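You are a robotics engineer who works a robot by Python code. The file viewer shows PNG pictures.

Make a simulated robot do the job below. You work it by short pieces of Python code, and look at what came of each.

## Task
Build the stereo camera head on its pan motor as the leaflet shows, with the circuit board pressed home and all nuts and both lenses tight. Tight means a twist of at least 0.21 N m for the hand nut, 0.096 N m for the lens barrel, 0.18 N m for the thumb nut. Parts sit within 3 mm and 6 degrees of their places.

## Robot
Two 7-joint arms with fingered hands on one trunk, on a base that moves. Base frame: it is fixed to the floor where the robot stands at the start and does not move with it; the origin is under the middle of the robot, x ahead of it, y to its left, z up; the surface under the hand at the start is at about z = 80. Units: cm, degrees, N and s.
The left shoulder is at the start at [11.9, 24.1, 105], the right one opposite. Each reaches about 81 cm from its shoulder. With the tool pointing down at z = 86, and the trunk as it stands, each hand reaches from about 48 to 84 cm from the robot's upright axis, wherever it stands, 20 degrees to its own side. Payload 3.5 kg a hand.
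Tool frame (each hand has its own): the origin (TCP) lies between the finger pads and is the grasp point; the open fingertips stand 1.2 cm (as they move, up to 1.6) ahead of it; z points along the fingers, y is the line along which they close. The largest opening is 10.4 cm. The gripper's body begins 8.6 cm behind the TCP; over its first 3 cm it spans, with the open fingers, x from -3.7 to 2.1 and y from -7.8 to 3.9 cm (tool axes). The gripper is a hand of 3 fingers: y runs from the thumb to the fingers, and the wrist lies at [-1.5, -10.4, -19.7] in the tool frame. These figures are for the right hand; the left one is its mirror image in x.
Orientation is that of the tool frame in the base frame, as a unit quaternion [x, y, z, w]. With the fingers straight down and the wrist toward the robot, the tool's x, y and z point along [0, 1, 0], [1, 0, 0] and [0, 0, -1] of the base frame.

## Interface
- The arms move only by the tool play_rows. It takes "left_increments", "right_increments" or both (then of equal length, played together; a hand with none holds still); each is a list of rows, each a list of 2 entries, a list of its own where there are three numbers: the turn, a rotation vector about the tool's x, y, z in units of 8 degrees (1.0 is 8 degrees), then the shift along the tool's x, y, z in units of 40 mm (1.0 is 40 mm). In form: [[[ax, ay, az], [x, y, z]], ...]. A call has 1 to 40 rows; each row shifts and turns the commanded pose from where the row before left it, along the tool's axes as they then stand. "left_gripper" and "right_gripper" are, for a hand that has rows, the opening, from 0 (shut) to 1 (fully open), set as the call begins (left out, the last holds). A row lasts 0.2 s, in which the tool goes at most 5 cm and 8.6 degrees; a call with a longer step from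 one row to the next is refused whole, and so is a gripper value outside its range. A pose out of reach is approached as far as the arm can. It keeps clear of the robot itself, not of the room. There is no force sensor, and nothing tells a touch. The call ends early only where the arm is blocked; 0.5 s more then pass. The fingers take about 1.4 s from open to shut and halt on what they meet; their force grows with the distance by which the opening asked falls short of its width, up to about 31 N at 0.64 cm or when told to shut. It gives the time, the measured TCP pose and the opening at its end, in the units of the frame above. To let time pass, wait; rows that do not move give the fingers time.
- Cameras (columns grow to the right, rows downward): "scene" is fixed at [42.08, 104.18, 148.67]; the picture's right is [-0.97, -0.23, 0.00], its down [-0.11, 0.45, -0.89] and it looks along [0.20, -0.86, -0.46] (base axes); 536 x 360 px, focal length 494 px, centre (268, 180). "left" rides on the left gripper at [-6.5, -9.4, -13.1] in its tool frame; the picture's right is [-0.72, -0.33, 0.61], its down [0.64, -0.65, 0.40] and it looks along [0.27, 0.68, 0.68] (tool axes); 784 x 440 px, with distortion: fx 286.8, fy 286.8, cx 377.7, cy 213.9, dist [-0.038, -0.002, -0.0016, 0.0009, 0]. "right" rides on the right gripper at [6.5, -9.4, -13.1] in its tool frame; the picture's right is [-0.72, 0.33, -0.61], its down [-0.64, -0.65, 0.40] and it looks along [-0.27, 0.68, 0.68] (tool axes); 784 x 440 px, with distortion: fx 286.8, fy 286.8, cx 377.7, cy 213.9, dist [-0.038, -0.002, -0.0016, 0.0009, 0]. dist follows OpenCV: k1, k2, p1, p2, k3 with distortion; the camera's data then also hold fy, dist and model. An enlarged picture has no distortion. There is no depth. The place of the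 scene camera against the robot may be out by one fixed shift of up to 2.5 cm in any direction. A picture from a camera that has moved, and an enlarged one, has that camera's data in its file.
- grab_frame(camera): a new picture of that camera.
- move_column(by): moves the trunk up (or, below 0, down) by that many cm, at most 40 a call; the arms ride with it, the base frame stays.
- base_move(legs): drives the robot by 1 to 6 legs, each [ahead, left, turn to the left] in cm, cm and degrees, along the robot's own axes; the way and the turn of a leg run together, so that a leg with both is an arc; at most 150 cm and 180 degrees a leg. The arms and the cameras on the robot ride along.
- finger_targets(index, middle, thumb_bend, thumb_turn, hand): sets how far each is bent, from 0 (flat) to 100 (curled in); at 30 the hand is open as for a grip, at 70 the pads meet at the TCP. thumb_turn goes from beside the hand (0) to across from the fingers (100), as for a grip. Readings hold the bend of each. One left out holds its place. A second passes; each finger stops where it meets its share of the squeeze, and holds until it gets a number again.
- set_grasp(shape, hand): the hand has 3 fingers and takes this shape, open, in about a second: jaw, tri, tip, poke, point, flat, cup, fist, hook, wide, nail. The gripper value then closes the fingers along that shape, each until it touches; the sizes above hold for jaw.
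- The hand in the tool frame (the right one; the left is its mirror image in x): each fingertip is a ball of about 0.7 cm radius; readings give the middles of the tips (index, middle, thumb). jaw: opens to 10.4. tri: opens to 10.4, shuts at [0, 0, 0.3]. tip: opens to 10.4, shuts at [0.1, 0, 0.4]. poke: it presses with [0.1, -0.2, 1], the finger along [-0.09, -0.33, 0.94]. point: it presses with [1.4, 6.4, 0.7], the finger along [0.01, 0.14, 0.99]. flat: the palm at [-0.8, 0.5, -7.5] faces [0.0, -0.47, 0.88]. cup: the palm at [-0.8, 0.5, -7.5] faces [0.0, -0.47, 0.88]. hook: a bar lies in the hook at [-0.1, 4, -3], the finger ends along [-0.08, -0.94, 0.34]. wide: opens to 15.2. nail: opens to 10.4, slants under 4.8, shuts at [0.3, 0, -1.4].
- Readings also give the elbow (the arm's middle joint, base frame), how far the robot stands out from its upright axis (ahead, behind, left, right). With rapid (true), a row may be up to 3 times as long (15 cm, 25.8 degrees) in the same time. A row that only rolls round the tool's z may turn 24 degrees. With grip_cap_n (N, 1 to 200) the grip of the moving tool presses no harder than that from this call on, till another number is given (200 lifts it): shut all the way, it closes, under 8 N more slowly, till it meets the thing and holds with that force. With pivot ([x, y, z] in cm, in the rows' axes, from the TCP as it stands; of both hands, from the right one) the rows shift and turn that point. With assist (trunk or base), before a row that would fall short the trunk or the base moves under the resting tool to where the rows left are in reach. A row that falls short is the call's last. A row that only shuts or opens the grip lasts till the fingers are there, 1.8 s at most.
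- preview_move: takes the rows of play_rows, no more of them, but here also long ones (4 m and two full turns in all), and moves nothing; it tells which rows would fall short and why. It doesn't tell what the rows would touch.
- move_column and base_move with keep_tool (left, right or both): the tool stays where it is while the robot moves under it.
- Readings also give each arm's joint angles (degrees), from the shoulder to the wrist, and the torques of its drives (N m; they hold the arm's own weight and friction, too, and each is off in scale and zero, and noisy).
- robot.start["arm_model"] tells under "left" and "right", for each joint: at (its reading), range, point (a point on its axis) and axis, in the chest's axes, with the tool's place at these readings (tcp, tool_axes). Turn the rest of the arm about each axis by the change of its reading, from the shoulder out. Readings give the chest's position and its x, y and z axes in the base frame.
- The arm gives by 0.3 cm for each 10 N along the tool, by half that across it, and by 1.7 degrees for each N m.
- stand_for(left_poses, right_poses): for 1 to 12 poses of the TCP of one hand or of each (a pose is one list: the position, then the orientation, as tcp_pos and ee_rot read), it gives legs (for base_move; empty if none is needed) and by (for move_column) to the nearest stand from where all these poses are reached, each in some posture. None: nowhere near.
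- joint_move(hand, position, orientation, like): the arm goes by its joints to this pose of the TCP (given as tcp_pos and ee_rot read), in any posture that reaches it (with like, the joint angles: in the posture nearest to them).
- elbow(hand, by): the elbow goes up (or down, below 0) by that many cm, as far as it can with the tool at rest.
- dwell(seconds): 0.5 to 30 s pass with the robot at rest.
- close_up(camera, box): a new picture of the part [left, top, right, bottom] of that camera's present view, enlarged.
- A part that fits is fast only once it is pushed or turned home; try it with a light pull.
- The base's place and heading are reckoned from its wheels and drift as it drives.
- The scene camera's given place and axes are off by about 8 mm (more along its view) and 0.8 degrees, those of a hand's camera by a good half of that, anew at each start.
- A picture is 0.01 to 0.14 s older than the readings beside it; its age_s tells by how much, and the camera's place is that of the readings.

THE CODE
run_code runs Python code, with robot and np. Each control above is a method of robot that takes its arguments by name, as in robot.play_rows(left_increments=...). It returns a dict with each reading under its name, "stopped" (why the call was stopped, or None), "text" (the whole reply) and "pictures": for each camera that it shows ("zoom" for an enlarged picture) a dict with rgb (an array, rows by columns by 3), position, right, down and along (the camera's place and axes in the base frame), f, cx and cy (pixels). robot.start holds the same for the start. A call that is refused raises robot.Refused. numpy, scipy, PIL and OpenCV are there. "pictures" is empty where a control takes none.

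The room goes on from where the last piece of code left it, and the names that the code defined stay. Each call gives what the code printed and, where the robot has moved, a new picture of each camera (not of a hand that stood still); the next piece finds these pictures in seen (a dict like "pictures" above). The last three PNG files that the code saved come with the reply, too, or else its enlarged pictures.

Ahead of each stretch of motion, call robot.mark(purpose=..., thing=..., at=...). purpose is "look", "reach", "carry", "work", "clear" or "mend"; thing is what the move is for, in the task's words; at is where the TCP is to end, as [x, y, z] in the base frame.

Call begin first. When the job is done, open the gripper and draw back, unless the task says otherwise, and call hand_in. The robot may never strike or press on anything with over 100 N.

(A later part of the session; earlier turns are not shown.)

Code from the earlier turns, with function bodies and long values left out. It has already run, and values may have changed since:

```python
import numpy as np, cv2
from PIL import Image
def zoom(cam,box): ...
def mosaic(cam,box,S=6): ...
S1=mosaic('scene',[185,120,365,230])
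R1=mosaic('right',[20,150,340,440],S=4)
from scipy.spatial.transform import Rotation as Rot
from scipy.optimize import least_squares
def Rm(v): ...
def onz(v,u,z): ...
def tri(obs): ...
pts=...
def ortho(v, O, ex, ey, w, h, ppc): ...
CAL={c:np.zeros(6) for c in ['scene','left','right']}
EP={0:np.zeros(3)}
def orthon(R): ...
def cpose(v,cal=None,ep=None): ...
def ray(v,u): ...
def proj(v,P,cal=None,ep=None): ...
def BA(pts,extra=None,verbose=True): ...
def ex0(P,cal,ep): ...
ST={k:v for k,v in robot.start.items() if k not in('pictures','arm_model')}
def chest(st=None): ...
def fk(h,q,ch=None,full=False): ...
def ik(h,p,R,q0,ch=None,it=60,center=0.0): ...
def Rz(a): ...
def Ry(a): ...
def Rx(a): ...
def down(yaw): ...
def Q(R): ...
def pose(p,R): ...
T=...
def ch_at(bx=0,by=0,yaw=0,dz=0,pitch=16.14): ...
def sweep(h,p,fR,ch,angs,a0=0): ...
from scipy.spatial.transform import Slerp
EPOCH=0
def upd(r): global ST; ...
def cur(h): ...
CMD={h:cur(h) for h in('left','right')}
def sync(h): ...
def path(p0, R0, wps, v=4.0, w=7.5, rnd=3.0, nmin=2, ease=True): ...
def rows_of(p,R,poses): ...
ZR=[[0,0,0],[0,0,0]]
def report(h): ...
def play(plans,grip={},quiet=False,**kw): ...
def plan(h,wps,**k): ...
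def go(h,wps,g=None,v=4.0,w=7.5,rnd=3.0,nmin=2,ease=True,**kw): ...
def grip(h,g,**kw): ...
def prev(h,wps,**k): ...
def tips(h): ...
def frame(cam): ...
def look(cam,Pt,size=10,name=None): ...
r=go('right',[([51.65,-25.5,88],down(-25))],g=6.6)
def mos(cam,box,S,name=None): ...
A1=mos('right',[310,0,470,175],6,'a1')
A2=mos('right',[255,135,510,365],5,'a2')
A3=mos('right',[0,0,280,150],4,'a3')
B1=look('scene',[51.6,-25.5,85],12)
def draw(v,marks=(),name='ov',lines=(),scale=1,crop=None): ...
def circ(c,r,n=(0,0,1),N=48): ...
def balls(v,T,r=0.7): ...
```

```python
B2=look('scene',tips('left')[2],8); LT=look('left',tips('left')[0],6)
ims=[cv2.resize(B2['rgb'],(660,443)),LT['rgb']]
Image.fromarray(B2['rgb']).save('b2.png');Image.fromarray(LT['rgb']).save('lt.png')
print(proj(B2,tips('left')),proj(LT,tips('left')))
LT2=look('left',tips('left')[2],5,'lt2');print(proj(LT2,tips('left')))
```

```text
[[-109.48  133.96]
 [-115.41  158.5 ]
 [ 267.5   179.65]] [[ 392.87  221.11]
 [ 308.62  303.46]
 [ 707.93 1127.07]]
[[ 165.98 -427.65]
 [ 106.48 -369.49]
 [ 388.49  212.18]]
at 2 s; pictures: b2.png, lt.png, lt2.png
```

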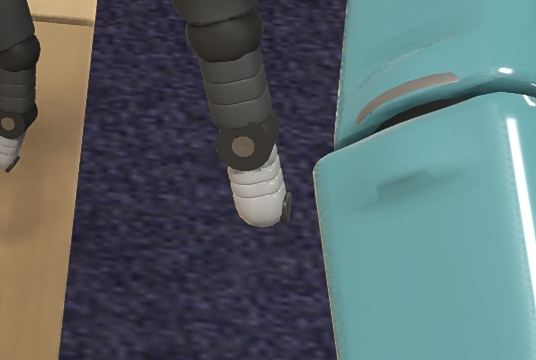

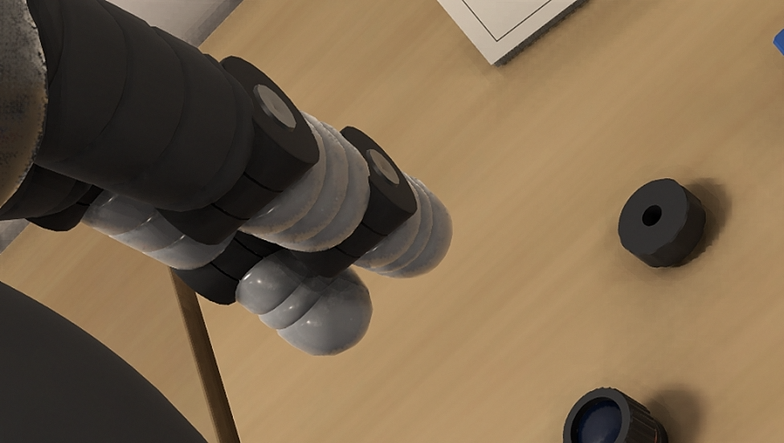

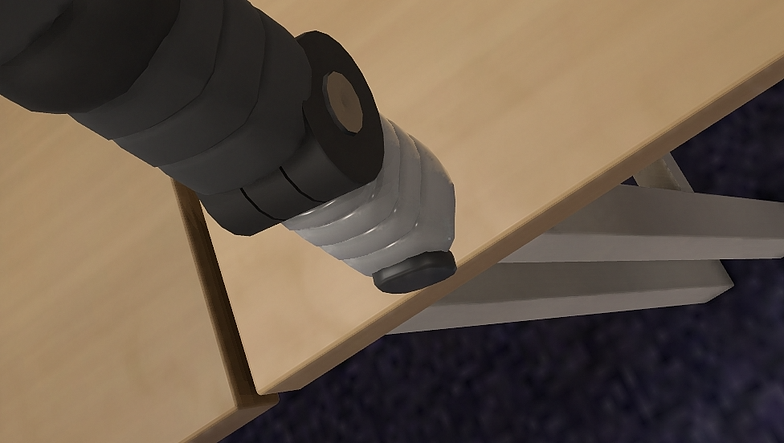

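```python
FIX=[(A2,(601,466),tips('right')[0]),(A2,(685,534),tips('right')[1]),(B1,(674/2,334/2),tips('right')[2]),
     (B1,(418/2,382/2),tips('left')[1]),(B2,(260,201),tips('left')[2]),(LT,(401,226),tips('left')[0]),(LT,(320,304),tips('left')[1]),(LT2,(392,207),tips('left')[2])]
def add(k,*o): pts.setdefault(k,[]).extend(o)
add('scr_nr',(A3,(520,464)));add('scr_fr',(A3,(668,203)),(R1,(987,308)));add('g7',(A3,(929,20)))
add('tn1',(A2,(171,121)));add('bear',(A2,(268,838)));add('tn2',(A1,(825,852)),(S1,(369,129)))
add('cov_hB',(A2,(1149,965)),(S1,(913,172)));add('cov_hA',*T['cov_hA']);add('postA',(A1,(334,309)))
add('pcb_t1',(A1,(512,707)),(S1,(408,204)));add('pcb_t2',(A1,(761,866)),(S1,(441,150)))
add('hold1',(A1,(398,830)),(S1,(432,273)));add('ch_c',*T['ch_c'],(A1,(150,484)))
add('wallA',(A1,(551,570)),(S1,(323,183)))
PN={}  # per pose noise
def pid(v): return (v['cam'],)+tuple(np.round(v['position'],2))
def cpose(v,cal=None,ep=None,pn=None):
    cal=CAL if cal is None else cal; ep=EP if ep is None else ep; pn=PN if pn is None else pn
    if '_R' not in v: v['_R']=orthon(Rm(v));v['_id']=pid(v)
    if '_id' not in v: v['_id']=pid(v)
    R=v['_R'];c=cal[v['cam']]
    o=np.array(v['position'],float)+R.T@c[:3]
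    R=cv2.Rodrigues(c[3:])[0]@R
    if v['_id'] in pn:
        n=pn[v['_id']];dR=cv2.Rodrigues(n[3:])[0];t=o+R[2]*15
        o=dR@(o-t)+t+n[:3];R=R@dR.T
    if v['cam']!='scene' and v.get('ep',0)!=0:
        e=ep[v['ep']];Rz_=cv2.Rodrigues(np.array([0,0,e[2]]))[0];c0=np.array([66,-6,0.])
        o=Rz_@(o-c0)+c0+[e[0],e[1],0];R=R@Rz_.T
    return o,R
def BA(pts,extra=None,verbose=True,show=None):
    names=[k for k in pts if len(pts[k])>1];P0=np.array([tri(pts[k])[0] for k in names])
    cams=['scene','left','right'];eps=[e for e in EP if e!=0]
    ids=sorted({pid(v) for k in names for v,u in pts[k] if v['cam']!='scene'})
    x0=np.r_[np.concatenate([CAL[c] for c in cams]),np.concatenate([EP[e] for e in eps]) if eps else [],np.concatenate([PN.get(i,np.zeros(6)) for i in ids]),P0.ravel()]
    n1=18+3*len(eps);n0=n1+6*len(ids)
    def un(x):
        cal={c:x[6*i:6*i+6] for i,c in enumerate(cams)};ep={0:np.zeros(3)};ep.update({e:x[18+3*i:21+3*i] for i,e in enumerate(eps)})
        return cal,ep,{d:x[n1+6*i:n1+6*i+6] for i,d in enumerate(ids)},dict(zip(names,x[n0:].reshape(-1,3)))
    obs=[(i,v,u) for i,k in enumerate(names) for v,u in pts[k]]
    vs={(pid(v),v['ep']):v for i,v,u in obs};vk=list(vs);vi=np.array([vk.index((pid(v),v['ep'])) for i,v,u in obs]);pi=np.array([o[0] for o in obs])
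    U=np.array([[(u[0]+.5-v['cx'])/v['f'],(u[1]+.5-v['cy'])/v['f']] for i,v,u in obs])
    def res(x):
        cal,ep,pn,P=un(x)
        cp=[cpose(vs[k],cal,ep,pn) for k in vk];O=np.array([c[0] for c in cp]);RR=np.array([c[1] for c in cp])
        c=np.einsum('nij,nj->ni',RR[vi],x[n0:].reshape(-1,3)[pi]-O[vi])
        r=[((c[:,:2]-U*c[:,2:])/np.linalg.norm(np.c_[U,np.ones(len(U))],axis=1)[:,None]/0.04).ravel()]
        for v,u,p in FIX:
            if v['cam']=='scene':
                e=ep[v['ep']];p=cv2.Rodrigues(np.array([0,0,e[2]]))[0]@(p-[66,-6,0])+[66+e[0],-6+e[1],0];o,R=cpose(v,cal,ep,{})
            else: o,R=cpose(v,cal,{v['ep']:np.zeros(3)},{})
            c=R@(p-o);r.append(np.array([c[0]-(u[0]+.5-v['cx'])/v['f']*c[2],c[1]-(u[1]+.5-v['cy'])/v['f']*c[2]])/0.1)
        r+=[cal['scene'][:3]/1.5,cal['scene'][3:]/0.012]
        for c in cams[1:]: r+=[cal[c][:3]/0.3,cal[c][3:]/0.006]
        for e in eps: r.append(ep[e]/[0.7,0.7,0.015])
        r.append((x[n1:n0].reshape(-1,6)/[.04,.04,.04,.0015,.0015,.0015]).ravel())
        if extra: r.append(np.array(extra(P,cal,ep)))
        return np.concatenate(r)
    s=least_squares(res,x0,loss='soft_l1',f_scale=2,x_scale='jac',max_nfev=30)
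    cal,ep,pn,P=un(s.x);CAL.update(cal);EP.update(ep);PN.update(pn)
    if verbose:
        print('cost',s.cost)
        for c in cams: print(c,CAL[c][:3],np.degrees(CAL[c][3:]))
        for e in eps: print('ep',e,EP[e][:2],np.degrees(EP[e][2]))
        for k in names:
            er=np.array(tri(pts[k])[1])
            if show is None or k in show or er.max()>0.1: print(k,P[k],er)
    return P
def ex0(P,cal,ep):
    z=lambda a,b,s=0.02:(P[a][2]-P[b][2])/s
    return [z('scr_nl','scr_nr'),z('scr_nl','scr_fl'),z('scr_nl','scr_fr'),z('camA','camB'),z('lensA','lensB'),z('tn1','tn2'),z('cov_hA','cov_hB'),z('pcb_t1','pcb_t2')]
P=BA(pts,ex0)
for i,n in PN.items(): print(i,n[:3],np.degrees(n[3:]))
for v,u,p in FIX: print(proj(v,p)[0]-u)
```

```text
cost 59.43089509601151
scene [ 0.03 -1.28 -1.94] [ 0.37 -1.09  0.49]
left [ 0.58 -0.15 -0.08] [ 0.14 -0.05  0.02]
right [ 0.24 -0.46 -1.17] [-0.19 -0.55 -0.47]
scr_nl [61.76 -0.64 81.04] [0.03 0.02 0.01]
scr_nr [ 61.95 -10.41  81.04] [0.03 0.01 0.01 0.02]
scr_fl [69.55 -0.47 81.04] [0.   0.01 0.01]
shaft [65.73 -5.47 90.57] [0.02 0.01 0.03]
tn1 [ 63.94 -21.7   81.18] [0.02 0.04 0.04 0.01]
camA [52.04 -3.93 84.22] [0.01 0.01 0.02]
camB [72.66 15.42 84.22] [0.02 0.02]
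hn [72.68 24.78 81.7 ] [0.01 0.01]
lensA [49.56 12.75 82.79] [0.05 0.05]
lensB [65.85 30.12 82.79] [0.01 0.01]
bear [ 51.24 -25.28  80.82] [0.01 0.02 0.02]
g1 [90.16 16.19 88.77] [0.01 0.   0.01]
g2 [85.95 16.92 81.15] [0.02 0.03 0.01]
g3 [83.46  2.   81.15] [0.01 0.03 0.02]
g4 [91.3  -4.39 96.41] [0.01 0.01]
g5 [92.69  5.55 96.44] [0.05 0.04 0.06]
g6 [87.58 26.82 81.23] [0.01 0.04 0.03]
g7 [ 81.34 -12.88  80.9 ] [0.11 0.11 0.11 0.08]
g8 [ 93.87 -14.96 103.85] [0.01 0.01]
g9 [100.48  24.61 103.89] [0.03 0.03]
tA [85.81 -1.53 86.26] [0.04 0.02 0.02]
tB [ 84.37 -10.27  86.23] [0.02 0.01 0.01]
postA [ 81.9  -27.5   85.44] [0.04 0.05 0.02]
scr_fr [ 69.73 -10.26  81.04] [0.02 0.02]
tn2 [ 82.19 -48.6   81.18] [0.02 0.02]
cov_hB [ 50.4  -44.18  83.97] [0.03 0.03]
cov_hA [ 67.13 -48.19  83.96] [0.04 0.04]
pcb_t1 [ 76.26 -34.07  83.3 ] [0.15 0.15]
pcb_t2 [ 76.35 -42.29  83.28] [0.03 0.03]
hold1 [ 74.71 -33.32  80.02] [0.03 0.03]
ch_c [ 80.4  -25.99  80.62] [0.07 0.07 0.09]
wallA [ 81.21 -35.07  83.86] [0.03 0.03]
('left', np.float64(34.15), np.float64(15.23), np.float64(122.6)) [ 0.   -0.02  0.01] [ 0.01 -0.   -0.  ]
('right', np.float64(45.79), np.float64(-15.7), np.float64(101.02)) [-0.   -0.02  0.04] [-0.04 -0.02 -0.02]
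('right', np.float64(46.66), np.float64(-9.63), np.float64(120.62)) [-0.01  0.03 -0.02] [0.03 0.02 0.  ]
[-1.62 -0.98]
[-3.03  1.25]
[ 2.51 -0.98]
[ 1.65 -0.76]
[-2.04 -1.5 ]
[1.15 4.2 ]
[-0.58  6.91]
[-0.07 -6.89]
at 2 s; pictures: none, as the robot has not moved
```

```python
for u in [(398,848),(250,692),(128,840),(265,993),(209,838),(328,840),(268,771),(270,905)]:
    print(np.linalg.norm(onz(A2,u,P['bear'][2])-P['bear']).round(2),end=' ')
R_=down(-25);pb=P['bear'].copy()
tg=pb+R_@[0.15,0,0];tg[2]=81.6
go('right',[(tg,R_)],v=2.5)
C1=look('right',pb,9,'c1');C2=look('scene',pb,9,'c2')
print(tips('right'))
```

```text
2.34 2.35 2.28 2.28 1.01 1.03 1.05 1.01 right t 3.5 tcp [ 51.33 -25.12  81.82] meas-cmd [0.03 0.02 0.22] [-0.07 -0.32  0.09] gap 6.55 q [ 93.  57. -83. 131.  45. -96.  95.] stopped None
[[ 55.16 -26.23  81.44]
 [ 54.46 -27.76  81.44]
 [ 47.53 -23.44  81.44]]
at 3 s; pictures: scene, right, c1.png, c2.png
```

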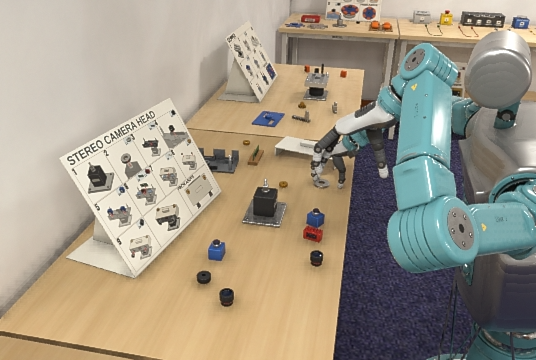

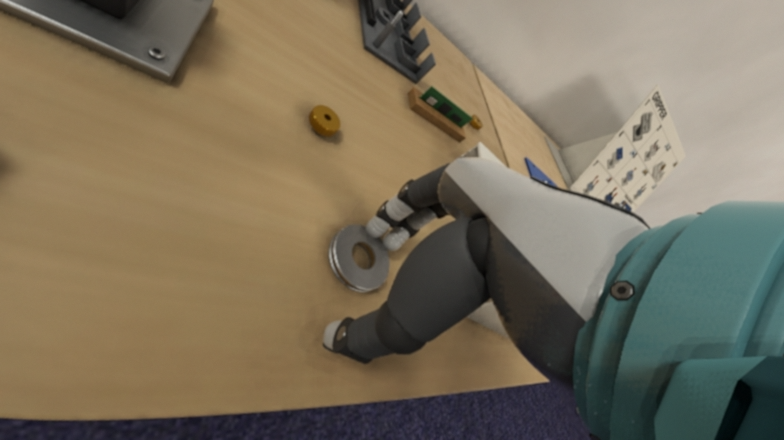

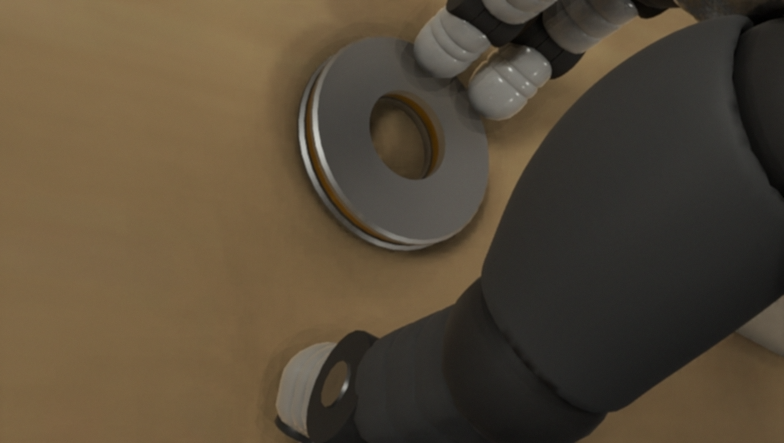

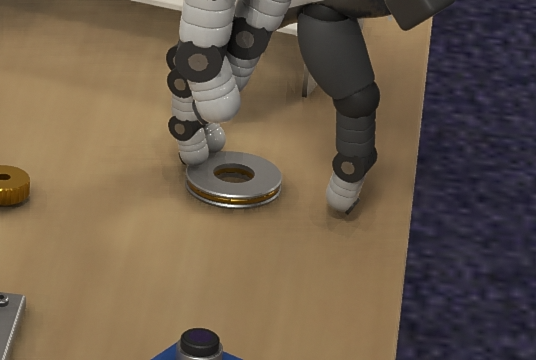

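```python
print(tri([(C1,(404,137)),(C2,(234,172))]),proj(C2,[P['tn1'],P['bear'],P['camA']]),proj(C1,[P['bear']]))
print(proj(C2,tips('right')),proj(C1,tips('right')))
print(ST['text'])
C3=mos('scene',[290,150,370,205],6)
draw(C3,[tips('right'),[P['bear']]],'c3',balls(C3,tips('right'),.65)+[circ(P['bear'],2.33)],scale=2)
C4=mos('right',[290,90,440,370],4)
draw(C4,[tips('right'),[P['bear'],P['tn1']]],'c4',balls(C4,tips('right'),.65)+[circ(P['bear'],2.33)])
```

```text
(array([ 52.96, -25.39,  80.98]), [0.03257427265294901, 0.03257427265295822]) [[  2.92 176.55]
 [267.52 179.49]
 [199.29 337.47]] [[393.89 216.54]]
[[192.28 150.67]
 [210.17 138.48]
 [340.24 194.67]] [[444.4   51.06]
 [496.1   95.09]
 [324.93 399.97]]
time: 3.5
left_tcp_pos: [43.66, 21.73, 109.55]
left_ee_rot: [0.707, 0.707, 0.0, 0.0]
left_finger_gap: 10.34
left_shape: jaw
left_bend: [30.0, 30.0, 30.0, 97.0]
left_fingertips: [[-0.6, 5.8, 0.34], [1.13, 5.77, 0.37], [-0.04, -5.91, 0.19]]
left_joint angles: [123.4, 50.7, -52.2, 124.4, 92.0, -115.2, 70.1]
left_joint torques: [7.67, -0.71, 4.21, -1.93, -0.63, 0.28, 0.03]
left_elbow: [31.47, 45.98, 113.08]
right_tcp_pos: [51.33, -25.12, 81.82]
right_ee_rot: [0.843, 0.538, 0.002, 0.002]
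right_finger_gap: 6.55
right_shape: jaw
right_bend: [45.0, 44.0, 46.0, 100.0]
right_fingertips: [[0.61, 3.94, 0.4], [-1.08, 3.95, 0.4], [-0.08, -4.16, 0.36]]
right_joint angles: [92.7, 57.1, -82.7, 130.8, 44.7, -96.3, 95.4]
right_joint torques: [8.43, 2.34, 3.7, 1.16, -0.27, 0.11, 0.13]
right_elbow: [30.36, -47.65, 101.25]
right joints allow a turn about the tool's z of: [80.0, -250.0]
trunk travel left (down, up): [-15.0, 60.4]
robot x, y, heading: [-0.24, -0.05, -0.0]
stands out: [57.6, 24.0, 53.2, 54.2]
chest position: [9.89, 0.04, 105.57]
chest axes: [[0.9605, 0.0, -0.2782], [0.0, 1.0, -0.0001], [0.2782, 0.0001, 0.9605]]
at 3 s; pictures: c3.png, c4.png
```

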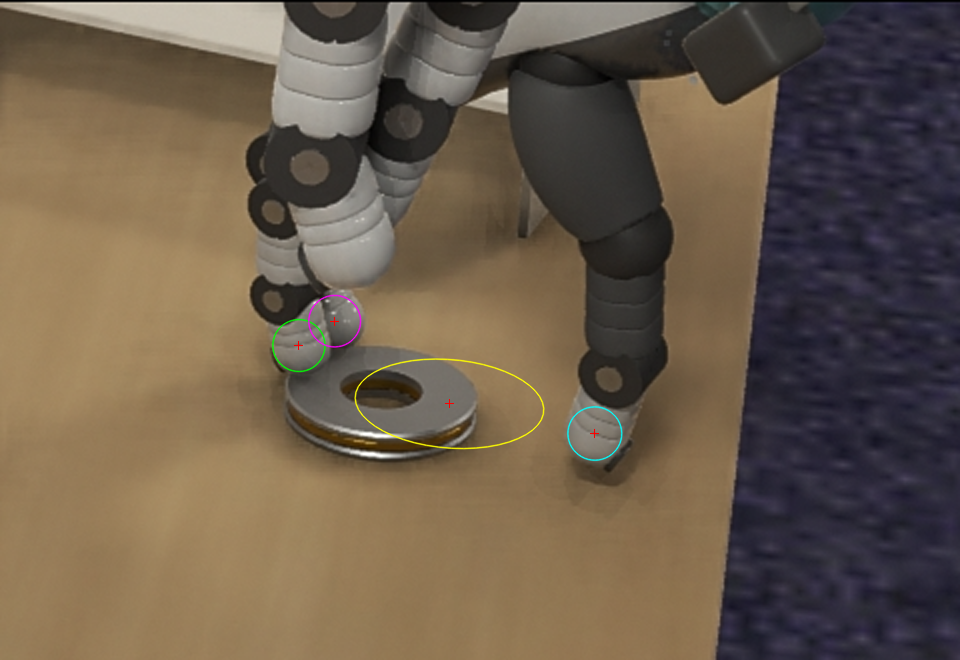

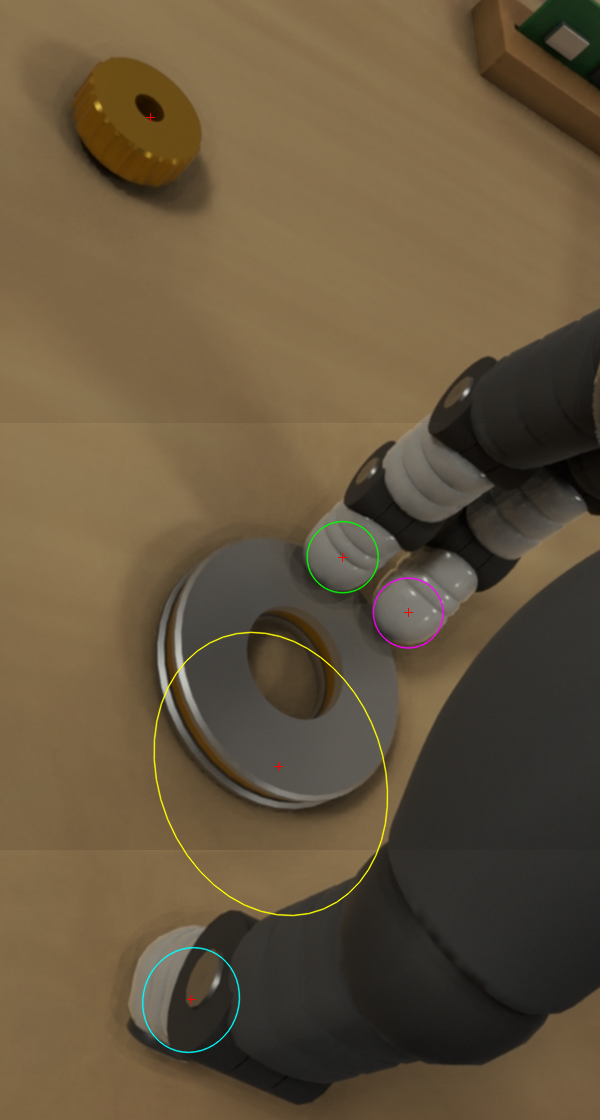

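```python
C5=mos('right',[120,0,490,150],4,'c5')
```

```text
at 3 s; pictures: c5.png
```

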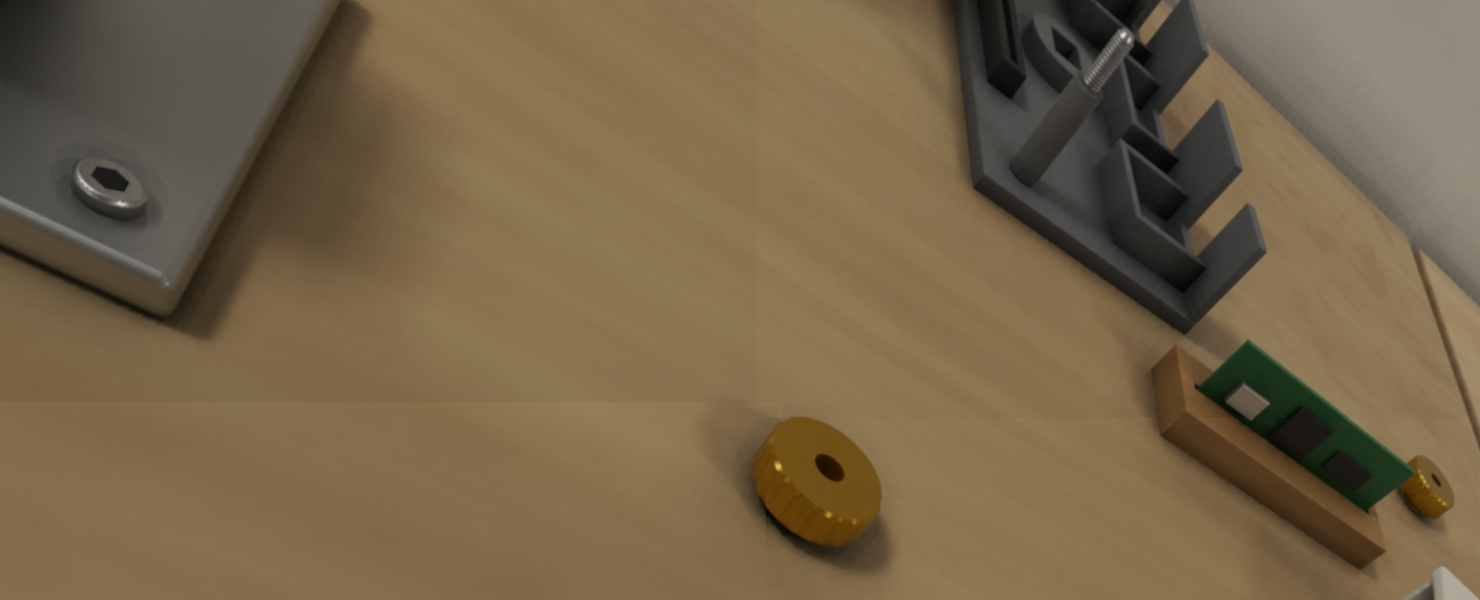

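```python
add('scr_nr',(C5,(110,179)));add('tn1',(C5,(829,467)));add('tn2',(C5,(1436,480)));add('postA',(C5,(1124,38)))
pts['pcb_t1']=[(A1,(512,707)),(C5,(1248,340))];add('pcb_t2',(C5,(1415,472)));add('hold1',(C5,(1162,434)));add('wallA',(C5,(1266,249)))
del pts['ch_c']; del pts['g7']
add('bear2',(C4,(294,663)),(C3,(381/2,390/2)))
FIX+=[(C3,(298/2,345/2),tips('right')[0]),(C3,(594/2,434/2),tips('right')[2])]
def ex1(P,cal,ep): return ex0(P,cal,ep)+[(P['bear'][2]-P['bear2'][2])/0.02]
P=BA(pts,ex1,show=['bear','bear2','hold1','scr_nl','scr_nr','scr_fl','shaft','tn1','postA','pcb_t1','pcb_t2'])
for i,n in PN.items(): print(i,n[:3],np.degrees(n[3:]))
for v,u,p in FIX: print(proj(v,p)[0]-u)
```

```text
cost 35.19235500989382
scene [ 0.19 -1.29 -1.64] [ 0.35 -1.03  0.45]
left [ 0.57 -0.13 -0.05] [ 0.08 -0.07  0.03]
right [ 0.24 -0.4  -1.12] [-0.26 -0.49 -0.52]
scr_nl [61.74 -0.65 81.12] [0.02 0.02 0.  ]
scr_nr [ 61.94 -10.4   81.12] [0.03 0.01 0.01 0.01 0.05]
scr_fl [69.51 -0.48 81.12] [0.01 0.01 0.01]
shaft [65.7  -5.48 90.62] [0.02 0.02 0.03]
tn1 [ 63.91 -21.65  81.26] [0.01 0.03 0.02 0.02 0.01]
bear [ 51.26 -25.23  80.87] [0.01 0.02 0.02]
postA [ 81.84 -27.41  85.51] [0.06 0.06 0.01 0.03]
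pcb_t1 [ 76.35 -33.97  83.28] [0.02 0.02]
pcb_t2 [ 76.37 -42.27  83.28] [0.   0.03 0.03]
hold1 [ 74.67 -33.21  80.12] [0.05 0.05 0.01]
bear2 [ 52.98 -25.51  80.87] [0.01 0.01]
('left', np.float64(34.15), np.float64(15.23), np.float64(122.6)) [ 0.   -0.02  0.01] [ 0. -0. -0.]
('right', np.float64(45.79), np.float64(-15.7), np.float64(101.02)) [0.02 0.01 0.09] [-0.03 -0.07  0.03]
('right', np.float64(46.66), np.float64(-9.63), np.float64(120.62)) [-0.    0.03 -0.02] [0.02 0.   0.01]
('right', np.float64(45.53), np.float64(-15.25), np.float64(94.86)) [-0.05 -0.03 -0.04] [ 0.01  0.05 -0.07]
[-0.36  0.17]
[-1.59  2.48]
[ 3.09 -0.52]
[ 0.57 -0.11]
[-1.78 -1.08]
[0.81 4.4 ]
[-1.06  7.21]
[ 0.11 -5.68]
[0.34 0.5 ]
[ 0.6  -0.01]
at 3 s; pictures: none, as the robot has not moved
```

```python
robot.mark(purpose='mend',thing='thrust bearing',at=[53.0,-25.4,81.2])
pb=P['bear2'].copy();tg=pb+R_@[0.15,0.05,0];tg[2]=81.2
c=CMD['right'][0]
go('right',[(c+[0,0,0.9],R_),([tg[0],tg[1],82.4],R_),([tg[0],tg[1],81.9],R_)],v=0.6,rnd=0.4)
C1=look('right',pb,9,'c1');C2=look('scene',pb,9,'c2')
print(proj(C1,pb),proj(C2,pb))
```

```text
right t 5.1 tcp [ 53.1  -25.59  82.1 ] meas-cmd [ 0.01 -0.19  0.2 ] [-0.1  -0.06 -0.07] gap 6.53 q [ 94.  56. -83. 126.  46. -94.  93.] stopped None
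[[394.29 216.51]] [[267.59 179.66]]
at 5 s; pictures: scene, right, c1.png, c2.png
```

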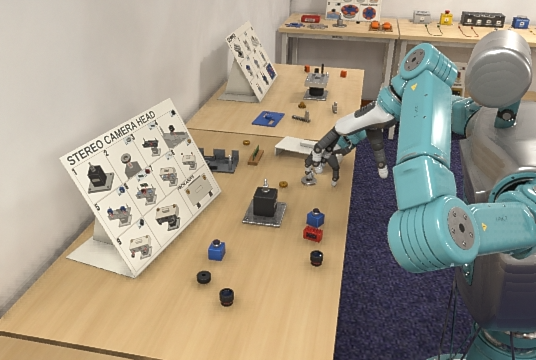

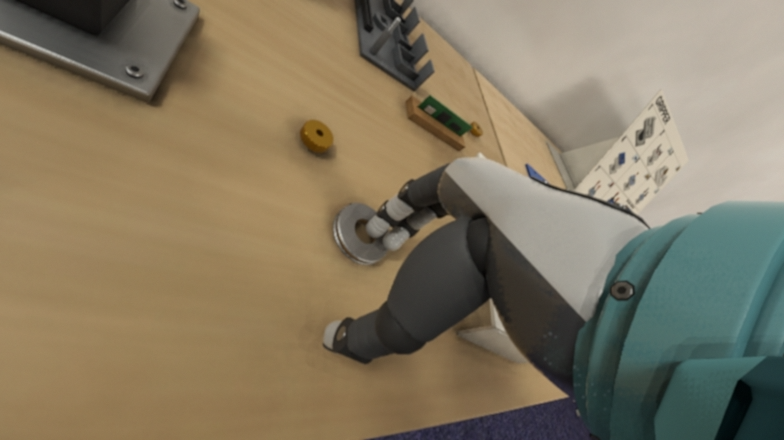

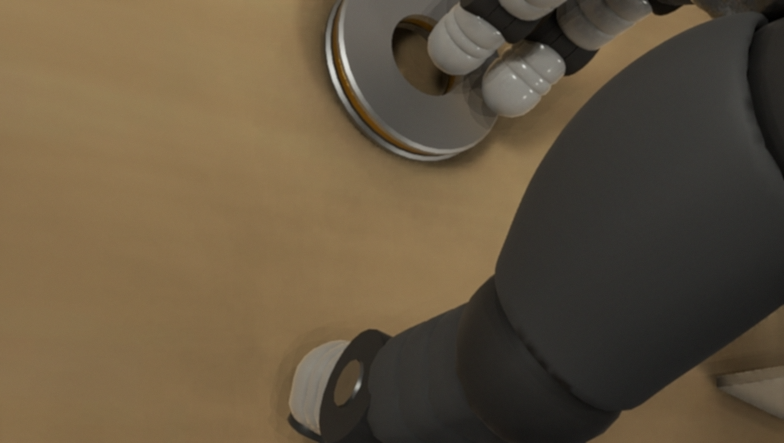

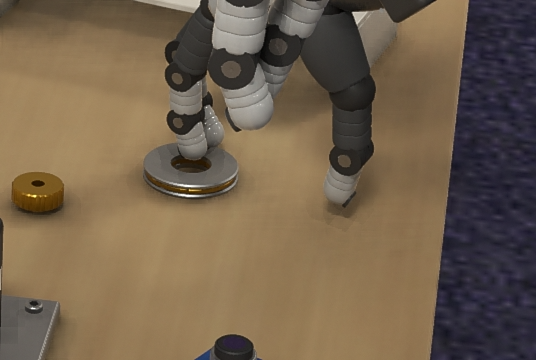

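```python
print(ST['text'])
ps=path(c,R_,[(c+[0,0,0.9],R_),([tg[0],tg[1],82.4],R_),([tg[0],tg[1],81.9],R_)],v=0.6,rnd=0.4)
print(c);print(np.array([p for p,R in ps]));print(np.array(rows_of(c,R_,ps)).reshape(-1,6))
C3=mos('scene',[280,150,360,205],6)
draw(C3,[tips('right')],'c3',balls(C3,tips('right'),.65),scale=2)
C4=mos('right',[300,180,430,290],6,'c4')
```

```text
time: 5.1
left_tcp_pos: [43.69, 21.72, 109.53]
left_ee_rot: [0.707, 0.707, 0.0, 0.0]
left_finger_gap: 10.34
left_shape: jaw
left_bend: [30.0, 30.0, 30.0, 97.0]
left_fingertips: [[-0.6, 5.8, 0.34], [1.13, 5.77, 0.37], [-0.04, -5.91, 0.19]]
left_joint angles: [123.1, 50.8, -52.3, 124.5, 91.9, -115.1, 70.1]
left_joint torques: [7.97, -0.9, 4.19, -2.09, -0.61, 0.25, 0.0]
left_elbow: [31.34, 46.06, 112.72]
right_tcp_pos: [53.1, -25.59, 82.1]
right_ee_rot: [0.844, 0.537, 0.0, 0.001]
right_finger_gap: 6.53
right_shape: jaw
right_bend: [45.0, 44.0, 46.0, 100.0]
right_fingertips: [[0.61, 3.94, 0.4], [-1.08, 3.95, 0.4], [-0.08, -4.16, 0.36]]
right_joint angles: [93.9, 56.3, -83.1, 126.4, 45.5, -94.0, 92.8]
right_joint torques: [10.0, 2.52, 5.09, 1.41, -0.67, 0.14, 0.15]
right_elbow: [30.62, -47.75, 101.28]
right joints allow a turn about the tool's z of: [90.0, -240.0]
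trunk travel left (down, up): [-15.0, 60.4]
robot x, y, heading: [-0.24, -0.05, -0.0]
stands out: [59.4, 24.0, 53.2, 53.9]
chest position: [9.98, 0.07, 105.69]
chest axes: [[0.9609, 0.0, -0.2769], [0.0, 1.0, 0.0], [0.2769, 0.0, 0.9609]]
[ 51.3  -25.14  81.6 ]
[[ 51.3  -25.14  81.84]
 [ 51.33 -25.15  82.28]
 [ 51.7  -25.2   82.48]
 [ 52.29 -25.28  82.44]
 [ 52.88 -25.37  82.41]
 [ 53.09 -25.4   82.14]
 [ 53.09 -25.4   81.9 ]]
[[ 0.    0.   -0.    0.    0.   -0.06]
 [ 0.    0.    0.    0.    0.01 -0.11]
 [ 0.    0.    0.    0.03  0.09 -0.05]
 [ 0.    0.    0.    0.04  0.14  0.01]
 [ 0.    0.    0.    0.04  0.14  0.01]
 [ 0.    0.    0.    0.02  0.05  0.07]
 [ 0.    0.    0.    0.    0.    0.06]]
at 5 s; pictures: c3.png, c4.png
```

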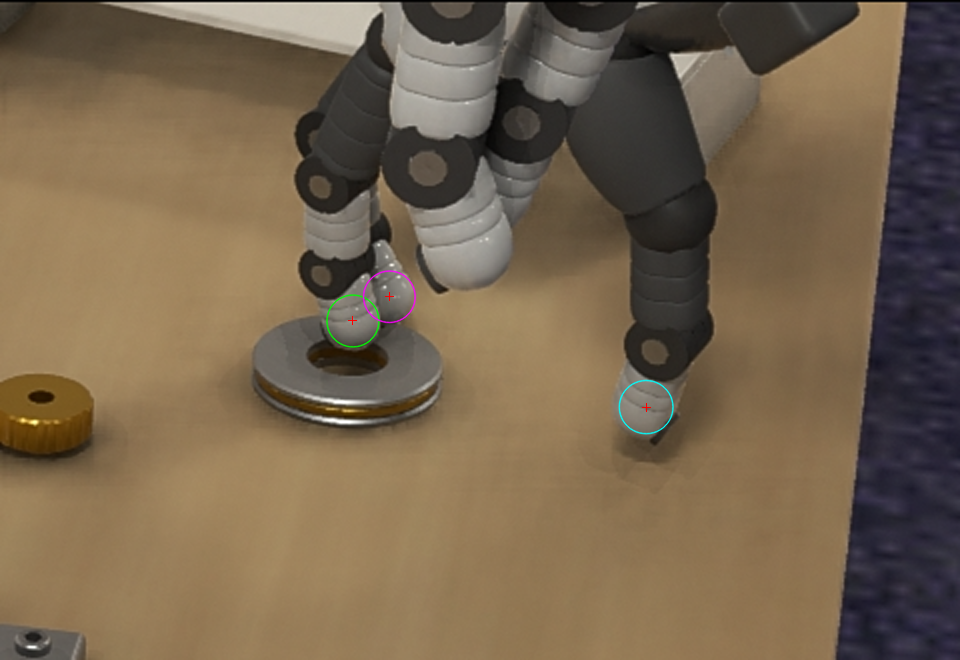

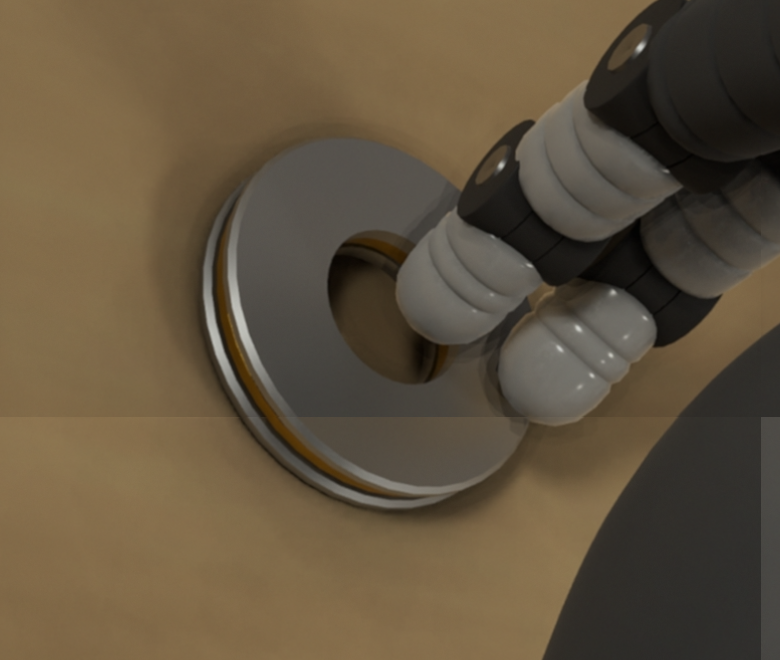

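```python
print(tri([(C4,(388,307)),(C3,(347/2,358/2))]))
r=upd(robot.dwell(seconds=0.5));report('right')
C6=mos('right',[300,180,430,290],6,'c6')
print(np.abs(C6['rgb'].astype(int)-C4['rgb']).mean())
```

```text
(array([ 56.95, -26.21,  80.9 ]), [0.02321506081056618, 0.023215060810589994])
right t 5.6 tcp [ 53.07 -25.56  82.1 ] meas-cmd [-0.02 -0.16  0.2 ] [-0.1  -0.06 -0.07] gap 6.53 q [ 94.  56. -83. 126.  46. -94.  93.] stopped None
9.568915436415436
at 6 s; pictures: scene, c6.png
```

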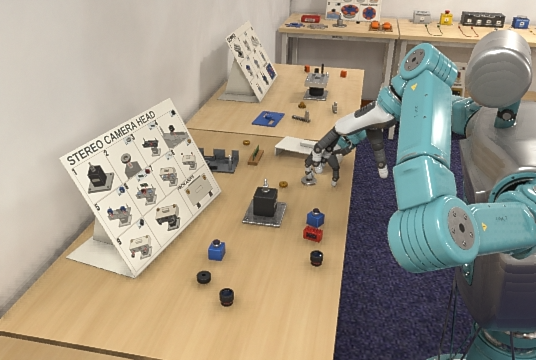

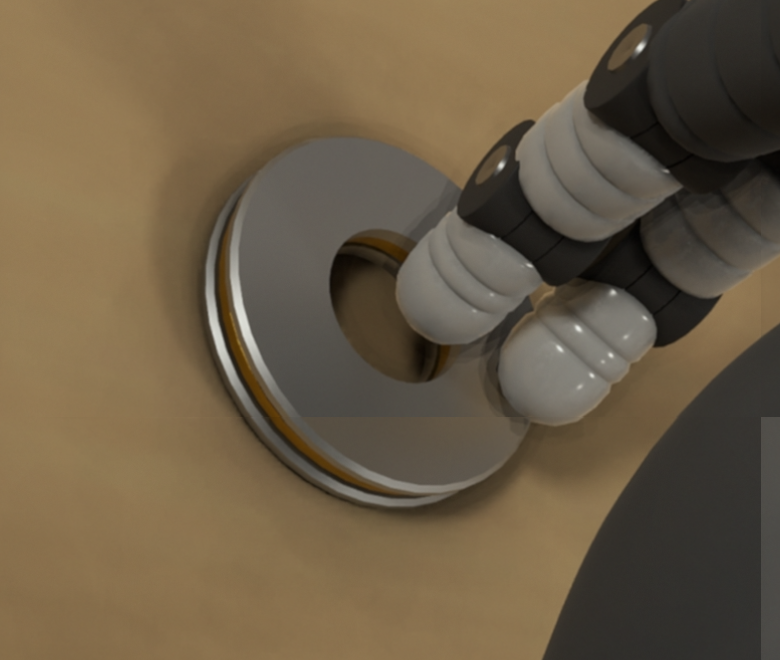

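```python
pb=np.array([56.95,-26.21,80.88]);tg=pb+R_@[0.15,0.05,0]+[0,0.12,0]
robot.mark(purpose='mend',thing='thrust bearing',at=[57.1,-26.1,81.2])
c=CMD['right'][0]
go('right',[(c+[0,0,0.6],R_),([tg[0],tg[1],82.5],R_),([tg[0],tg[1],81.1],R_)],v=1.0,rnd=0.5)
C1=look('right',pb,9,'c1');C2=look('scene',pb,9,'c2')
print(proj(C1,pb),proj(C2,pb),tips('right'))
```

```text
right t 7.7 tcp [ 57.19 -26.11  81.11] meas-cmd [ 0.13 -0.13  0.01] [-0.1  -0.06 -0.07] gap 6.53 q [ 93.  53. -82. 117.  45. -89.  88.] stopped None
[[393.36 216.91]] [[267.53 179.6 ]] [[ 61.02 -27.23  80.72]
 [ 60.31 -28.76  80.72]
 [ 53.39 -24.42  80.74]]
at 8 s; pictures: scene, right, c1.png, c2.png
```

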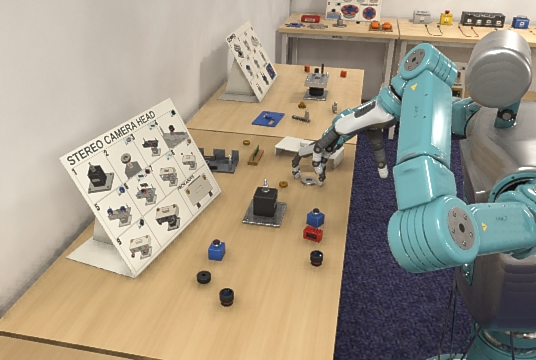

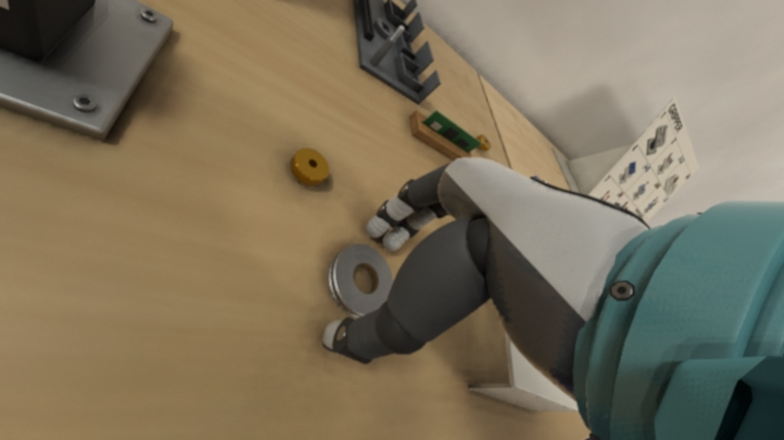

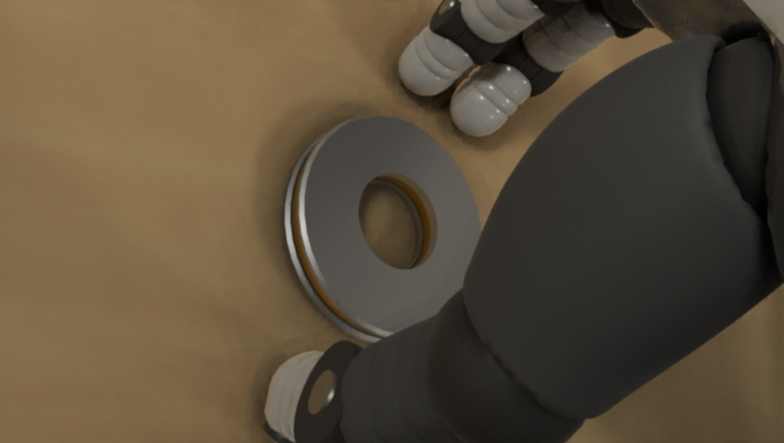

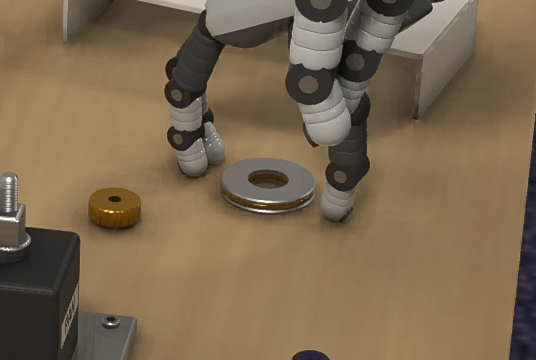

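```python
robot.mark(purpose='reach',thing='thrust bearing',at=[57.1,-26.1,81.1])
grip('right',0,grip_cap_n=8)
print(ST['right_fingertips'])
if 3.9<ST['right_finger_gap']<5:
    robot.mark(purpose='carry',thing='thrust bearing',at=[65.7,-5.5,87.5])
    go('right',[(CMD['right'][0]+[0,0,2.5],None)],v=0.9)
    print(ST['right_fingertips'])
C1=look('right',cur('right')[0],9,'c1');C2=look('scene',cur('right')[0],9,'c2')
```

```text
right t 9.4 tcp [ 57.18 -26.09  81.13] meas-cmd [ 0.12 -0.11  0.03] [-0.1  -0.06 -0.07] gap 4.07 q [ 93.  53. -82. 117.  45. -90.  88.] stopped None
[[0.58, 2.73, 0.49], [-1.09, 2.77, 0.4], [0.11, -2.94, 0.31]]
right t 10.6 tcp [ 56.98 -26.24  83.8 ] meas-cmd [-0.08 -0.26  0.2 ] [-0.04 -0.16 -0.07] gap 3.21 q [ 97.  54. -82. 118.  48. -91.  87.] stopped None
[[0.6, 2.21, 0.39], [-1.19, 2.32, 0.4], [-0.02, -2.51, 0.29]]
at 11 s; pictures: scene, right, c1.png, c2.png
```

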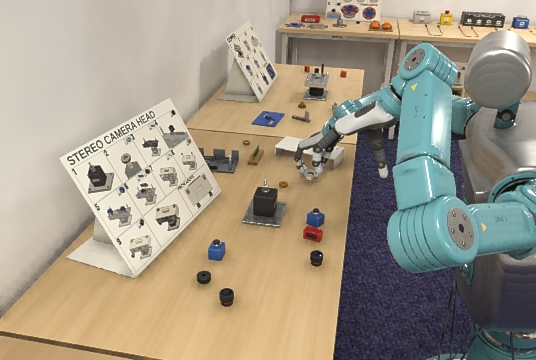

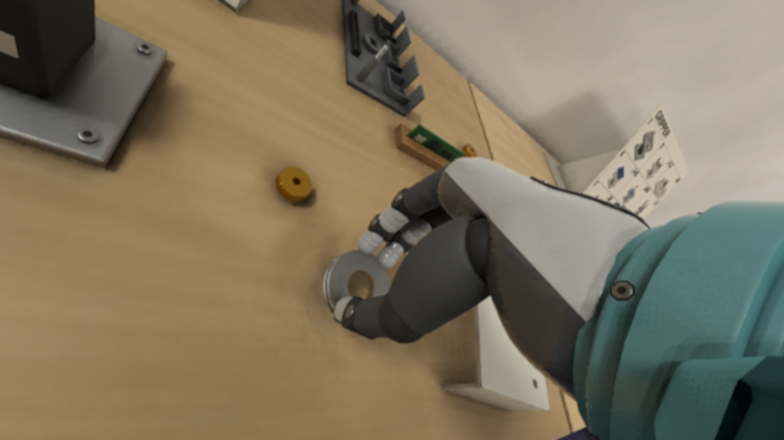

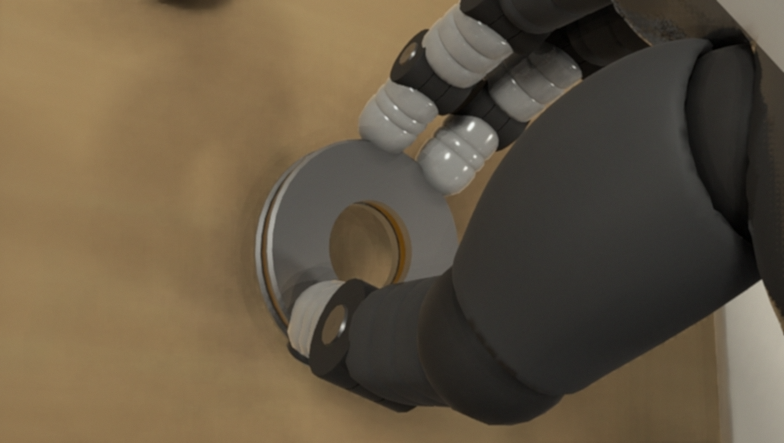

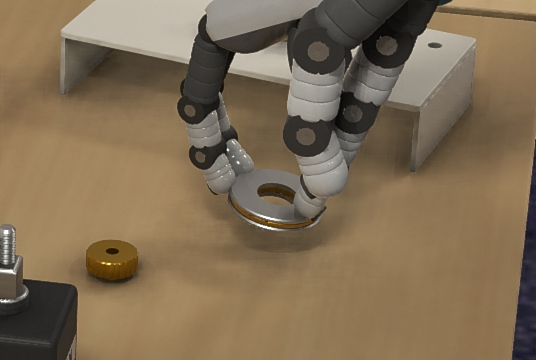

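```python
C3=mos('scene',[290,155,335,190],6)
draw(C3,[tips('right')],'c3',balls(C3,tips('right'),.65),scale=4)
C4=mos('right',[310,225,410,340],6)
draw(C4,[tips('right')],'c4',balls(C4,tips('right'),.65),scale=1.5)
print(tri([(C1,(370,246)),(C2,(278,194))]),tips('right'))
```

```text
(array([ 56.44, -26.08,  83.18]), [0.05346196502224467, 0.05346196502223822]) [[ 59.24 -26.63  83.42]
 [ 58.58 -28.3   83.41]
 [ 54.7  -25.19  83.5 ]]
at 11 s; pictures: c3.png, c4.png
```

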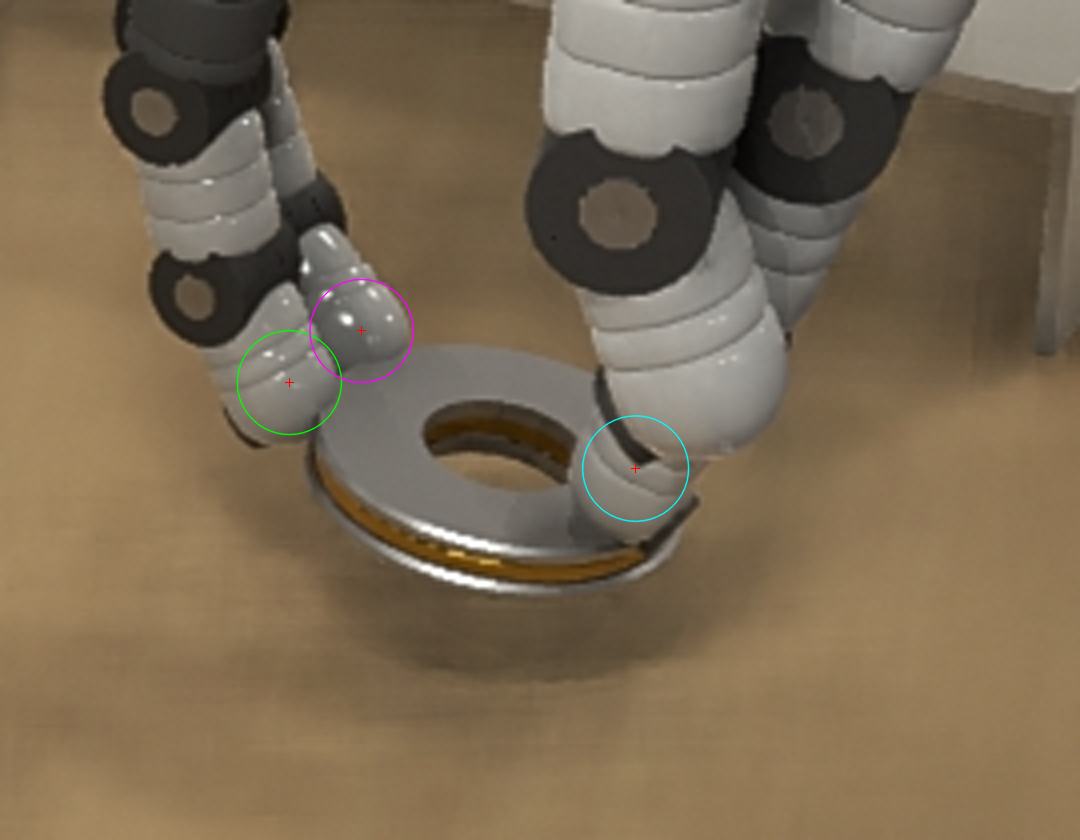

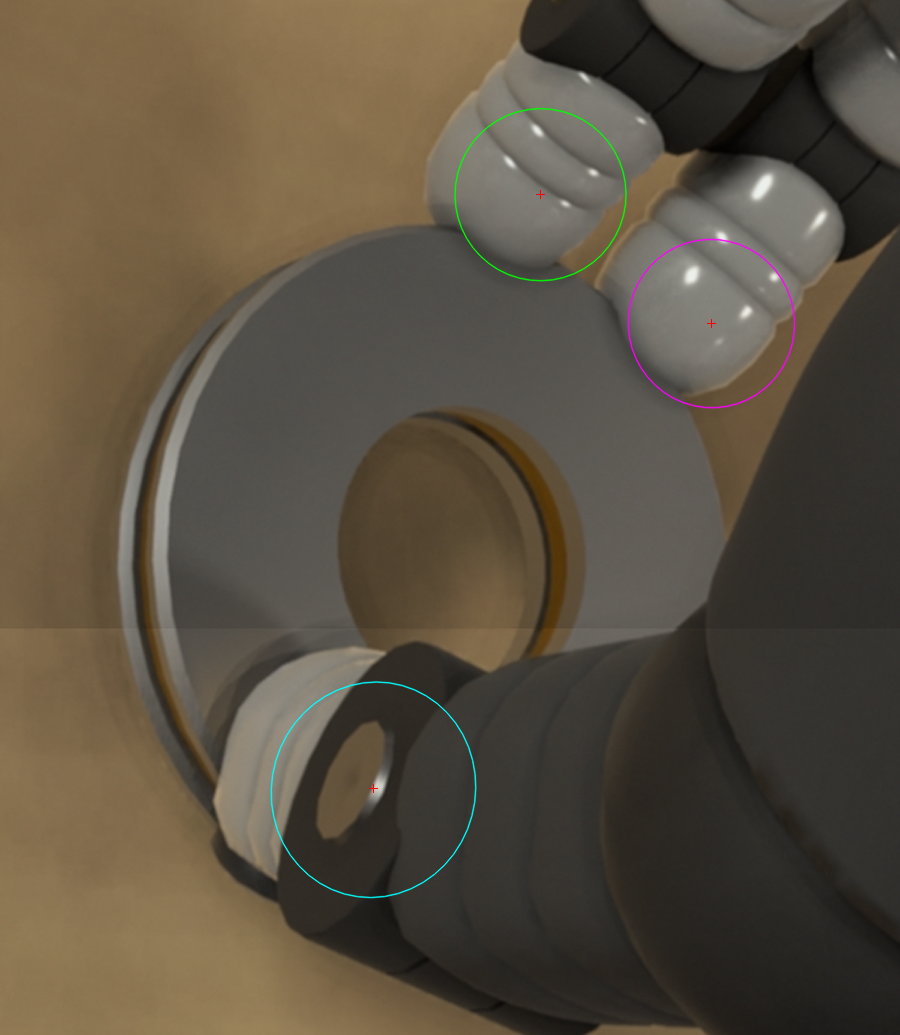

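```python
def fitcirc(groups,c0,n0=(0,0,1),fixn=False,rs=None,prior=None):
    # groups: list of (view, pixels, radius index, offset along normal)
    n0=np.array(n0,float);n0/=np.linalg.norm(n0);a=np.cross(n0,[1,0,0] if abs(n0[0])<.9 else [0,1,0]);a/=np.linalg.norm(a);b=np.cross(n0,a)
    rs=np.array(rs,float)
    def un(x):
        n=n0+x[3]*a+x[4]*b;return x[:3],n/np.linalg.norm(n),x[5:]
    def res(x):
        c,n,r_=un(x);out=[]
        for v,us,ri,off in groups:
            for u in us:
                o,d=ray(v,u);cc=c+off*n;p=o+d*((cc-o)@n)/(d@n);e=(p-cc);L=np.linalg.norm(e);e/=L
                t=np.cross(n,e);m=np.cross(d,t);m/=np.linalg.norm(m)
                out.append((L-r_[ri])*abs(m@e)/0.03)
        out+=list((r_-rs)/0.05)+list(x[3:5]/(1e-4 if fixn else 1))
        out+=list((c-c0)/(5 if prior is None else np.array(prior)))
        return out
    s=least_squares(res,np.r_[c0,0,0,rs]);c,n,r_=un(s.x)
    print('c',c,'n',n.round(3),'tilt',np.degrees(np.arccos(abs(n@n0))).round(1),'r',r_,'rms',(np.sqrt(np.mean(np.square(s.fun)))*0.03).round(3))
    return c,n,r_
sc=lambda us,k:[((u[0]+.5)/k-.5,(u[1]+.5)/k-.5) for u in us]
c,n,r_=fitcirc([(C4,sc([(338,548),(365,450),(450,406),(540,448),(585,555),(560,648),(355,625)],1.5),0,0),
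 (C4,sc([(168,540),(200,380),(300,265),(420,234),(720,510),(190,690)],1.5),1,0),
 (C3,sc([(422,432),(480,401),(550,415),(520,491),(450,468)],4),0,0),
 (C3,sc([(440,345),(540,354),(320,430),(380,505),(500,548)],4),1,0)],np.array([56.44,-26.08,83.18]),rs=[1.03,2.25])
p,R=cur('right');print(R.T@(c-p),R.T@n)
```

```text
c [ 56.48 -26.15  83.13] n [-0.11  0.08  0.99] tilt 8.1 r [1.01 2.28] rms 0.016
[-0.13 -0.49  0.67] [ 0.03 -0.14 -0.99]
at 11 s; pictures: none, as the robot has not moved
```

```python
def align(a,b):
    a=np.array(a,float)/np.linalg.norm(a);b=np.array(b,float)/np.linalg.norm(b);x=np.cross(a,b);s=np.linalg.norm(x)
    return Rot.from_rotvec(x/s*np.arctan2(s,a@b)).as_matrix() if s>1e-9 else np.eye(3)
nb=R.T@n;cb=R.T@(c-p)
Rb=Rz(8)@align(n,[0,0,1])@R
go('right',[([58.0,-20,85.0],Rb)],v=2)
print(ST['right_fingertips'])
C4=mos('right',[310,225,410,340],6);draw(C4,[],'c4',scale=1.5);
```

```text
right t 12.0 tcp [ 58.07 -20.14  85.06] meas-cmd [ 0.07 -0.14  0.06] [-0.14 -0.23 -0.04] gap 3.23 q [ 99.  45. -79. 109.  58. -91.  79.] stopped None
[[0.6, 2.21, 0.39], [-1.19, 2.32, 0.4], [-0.02, -2.51, 0.29]]
at 12 s; pictures: scene, right, c4.png
```

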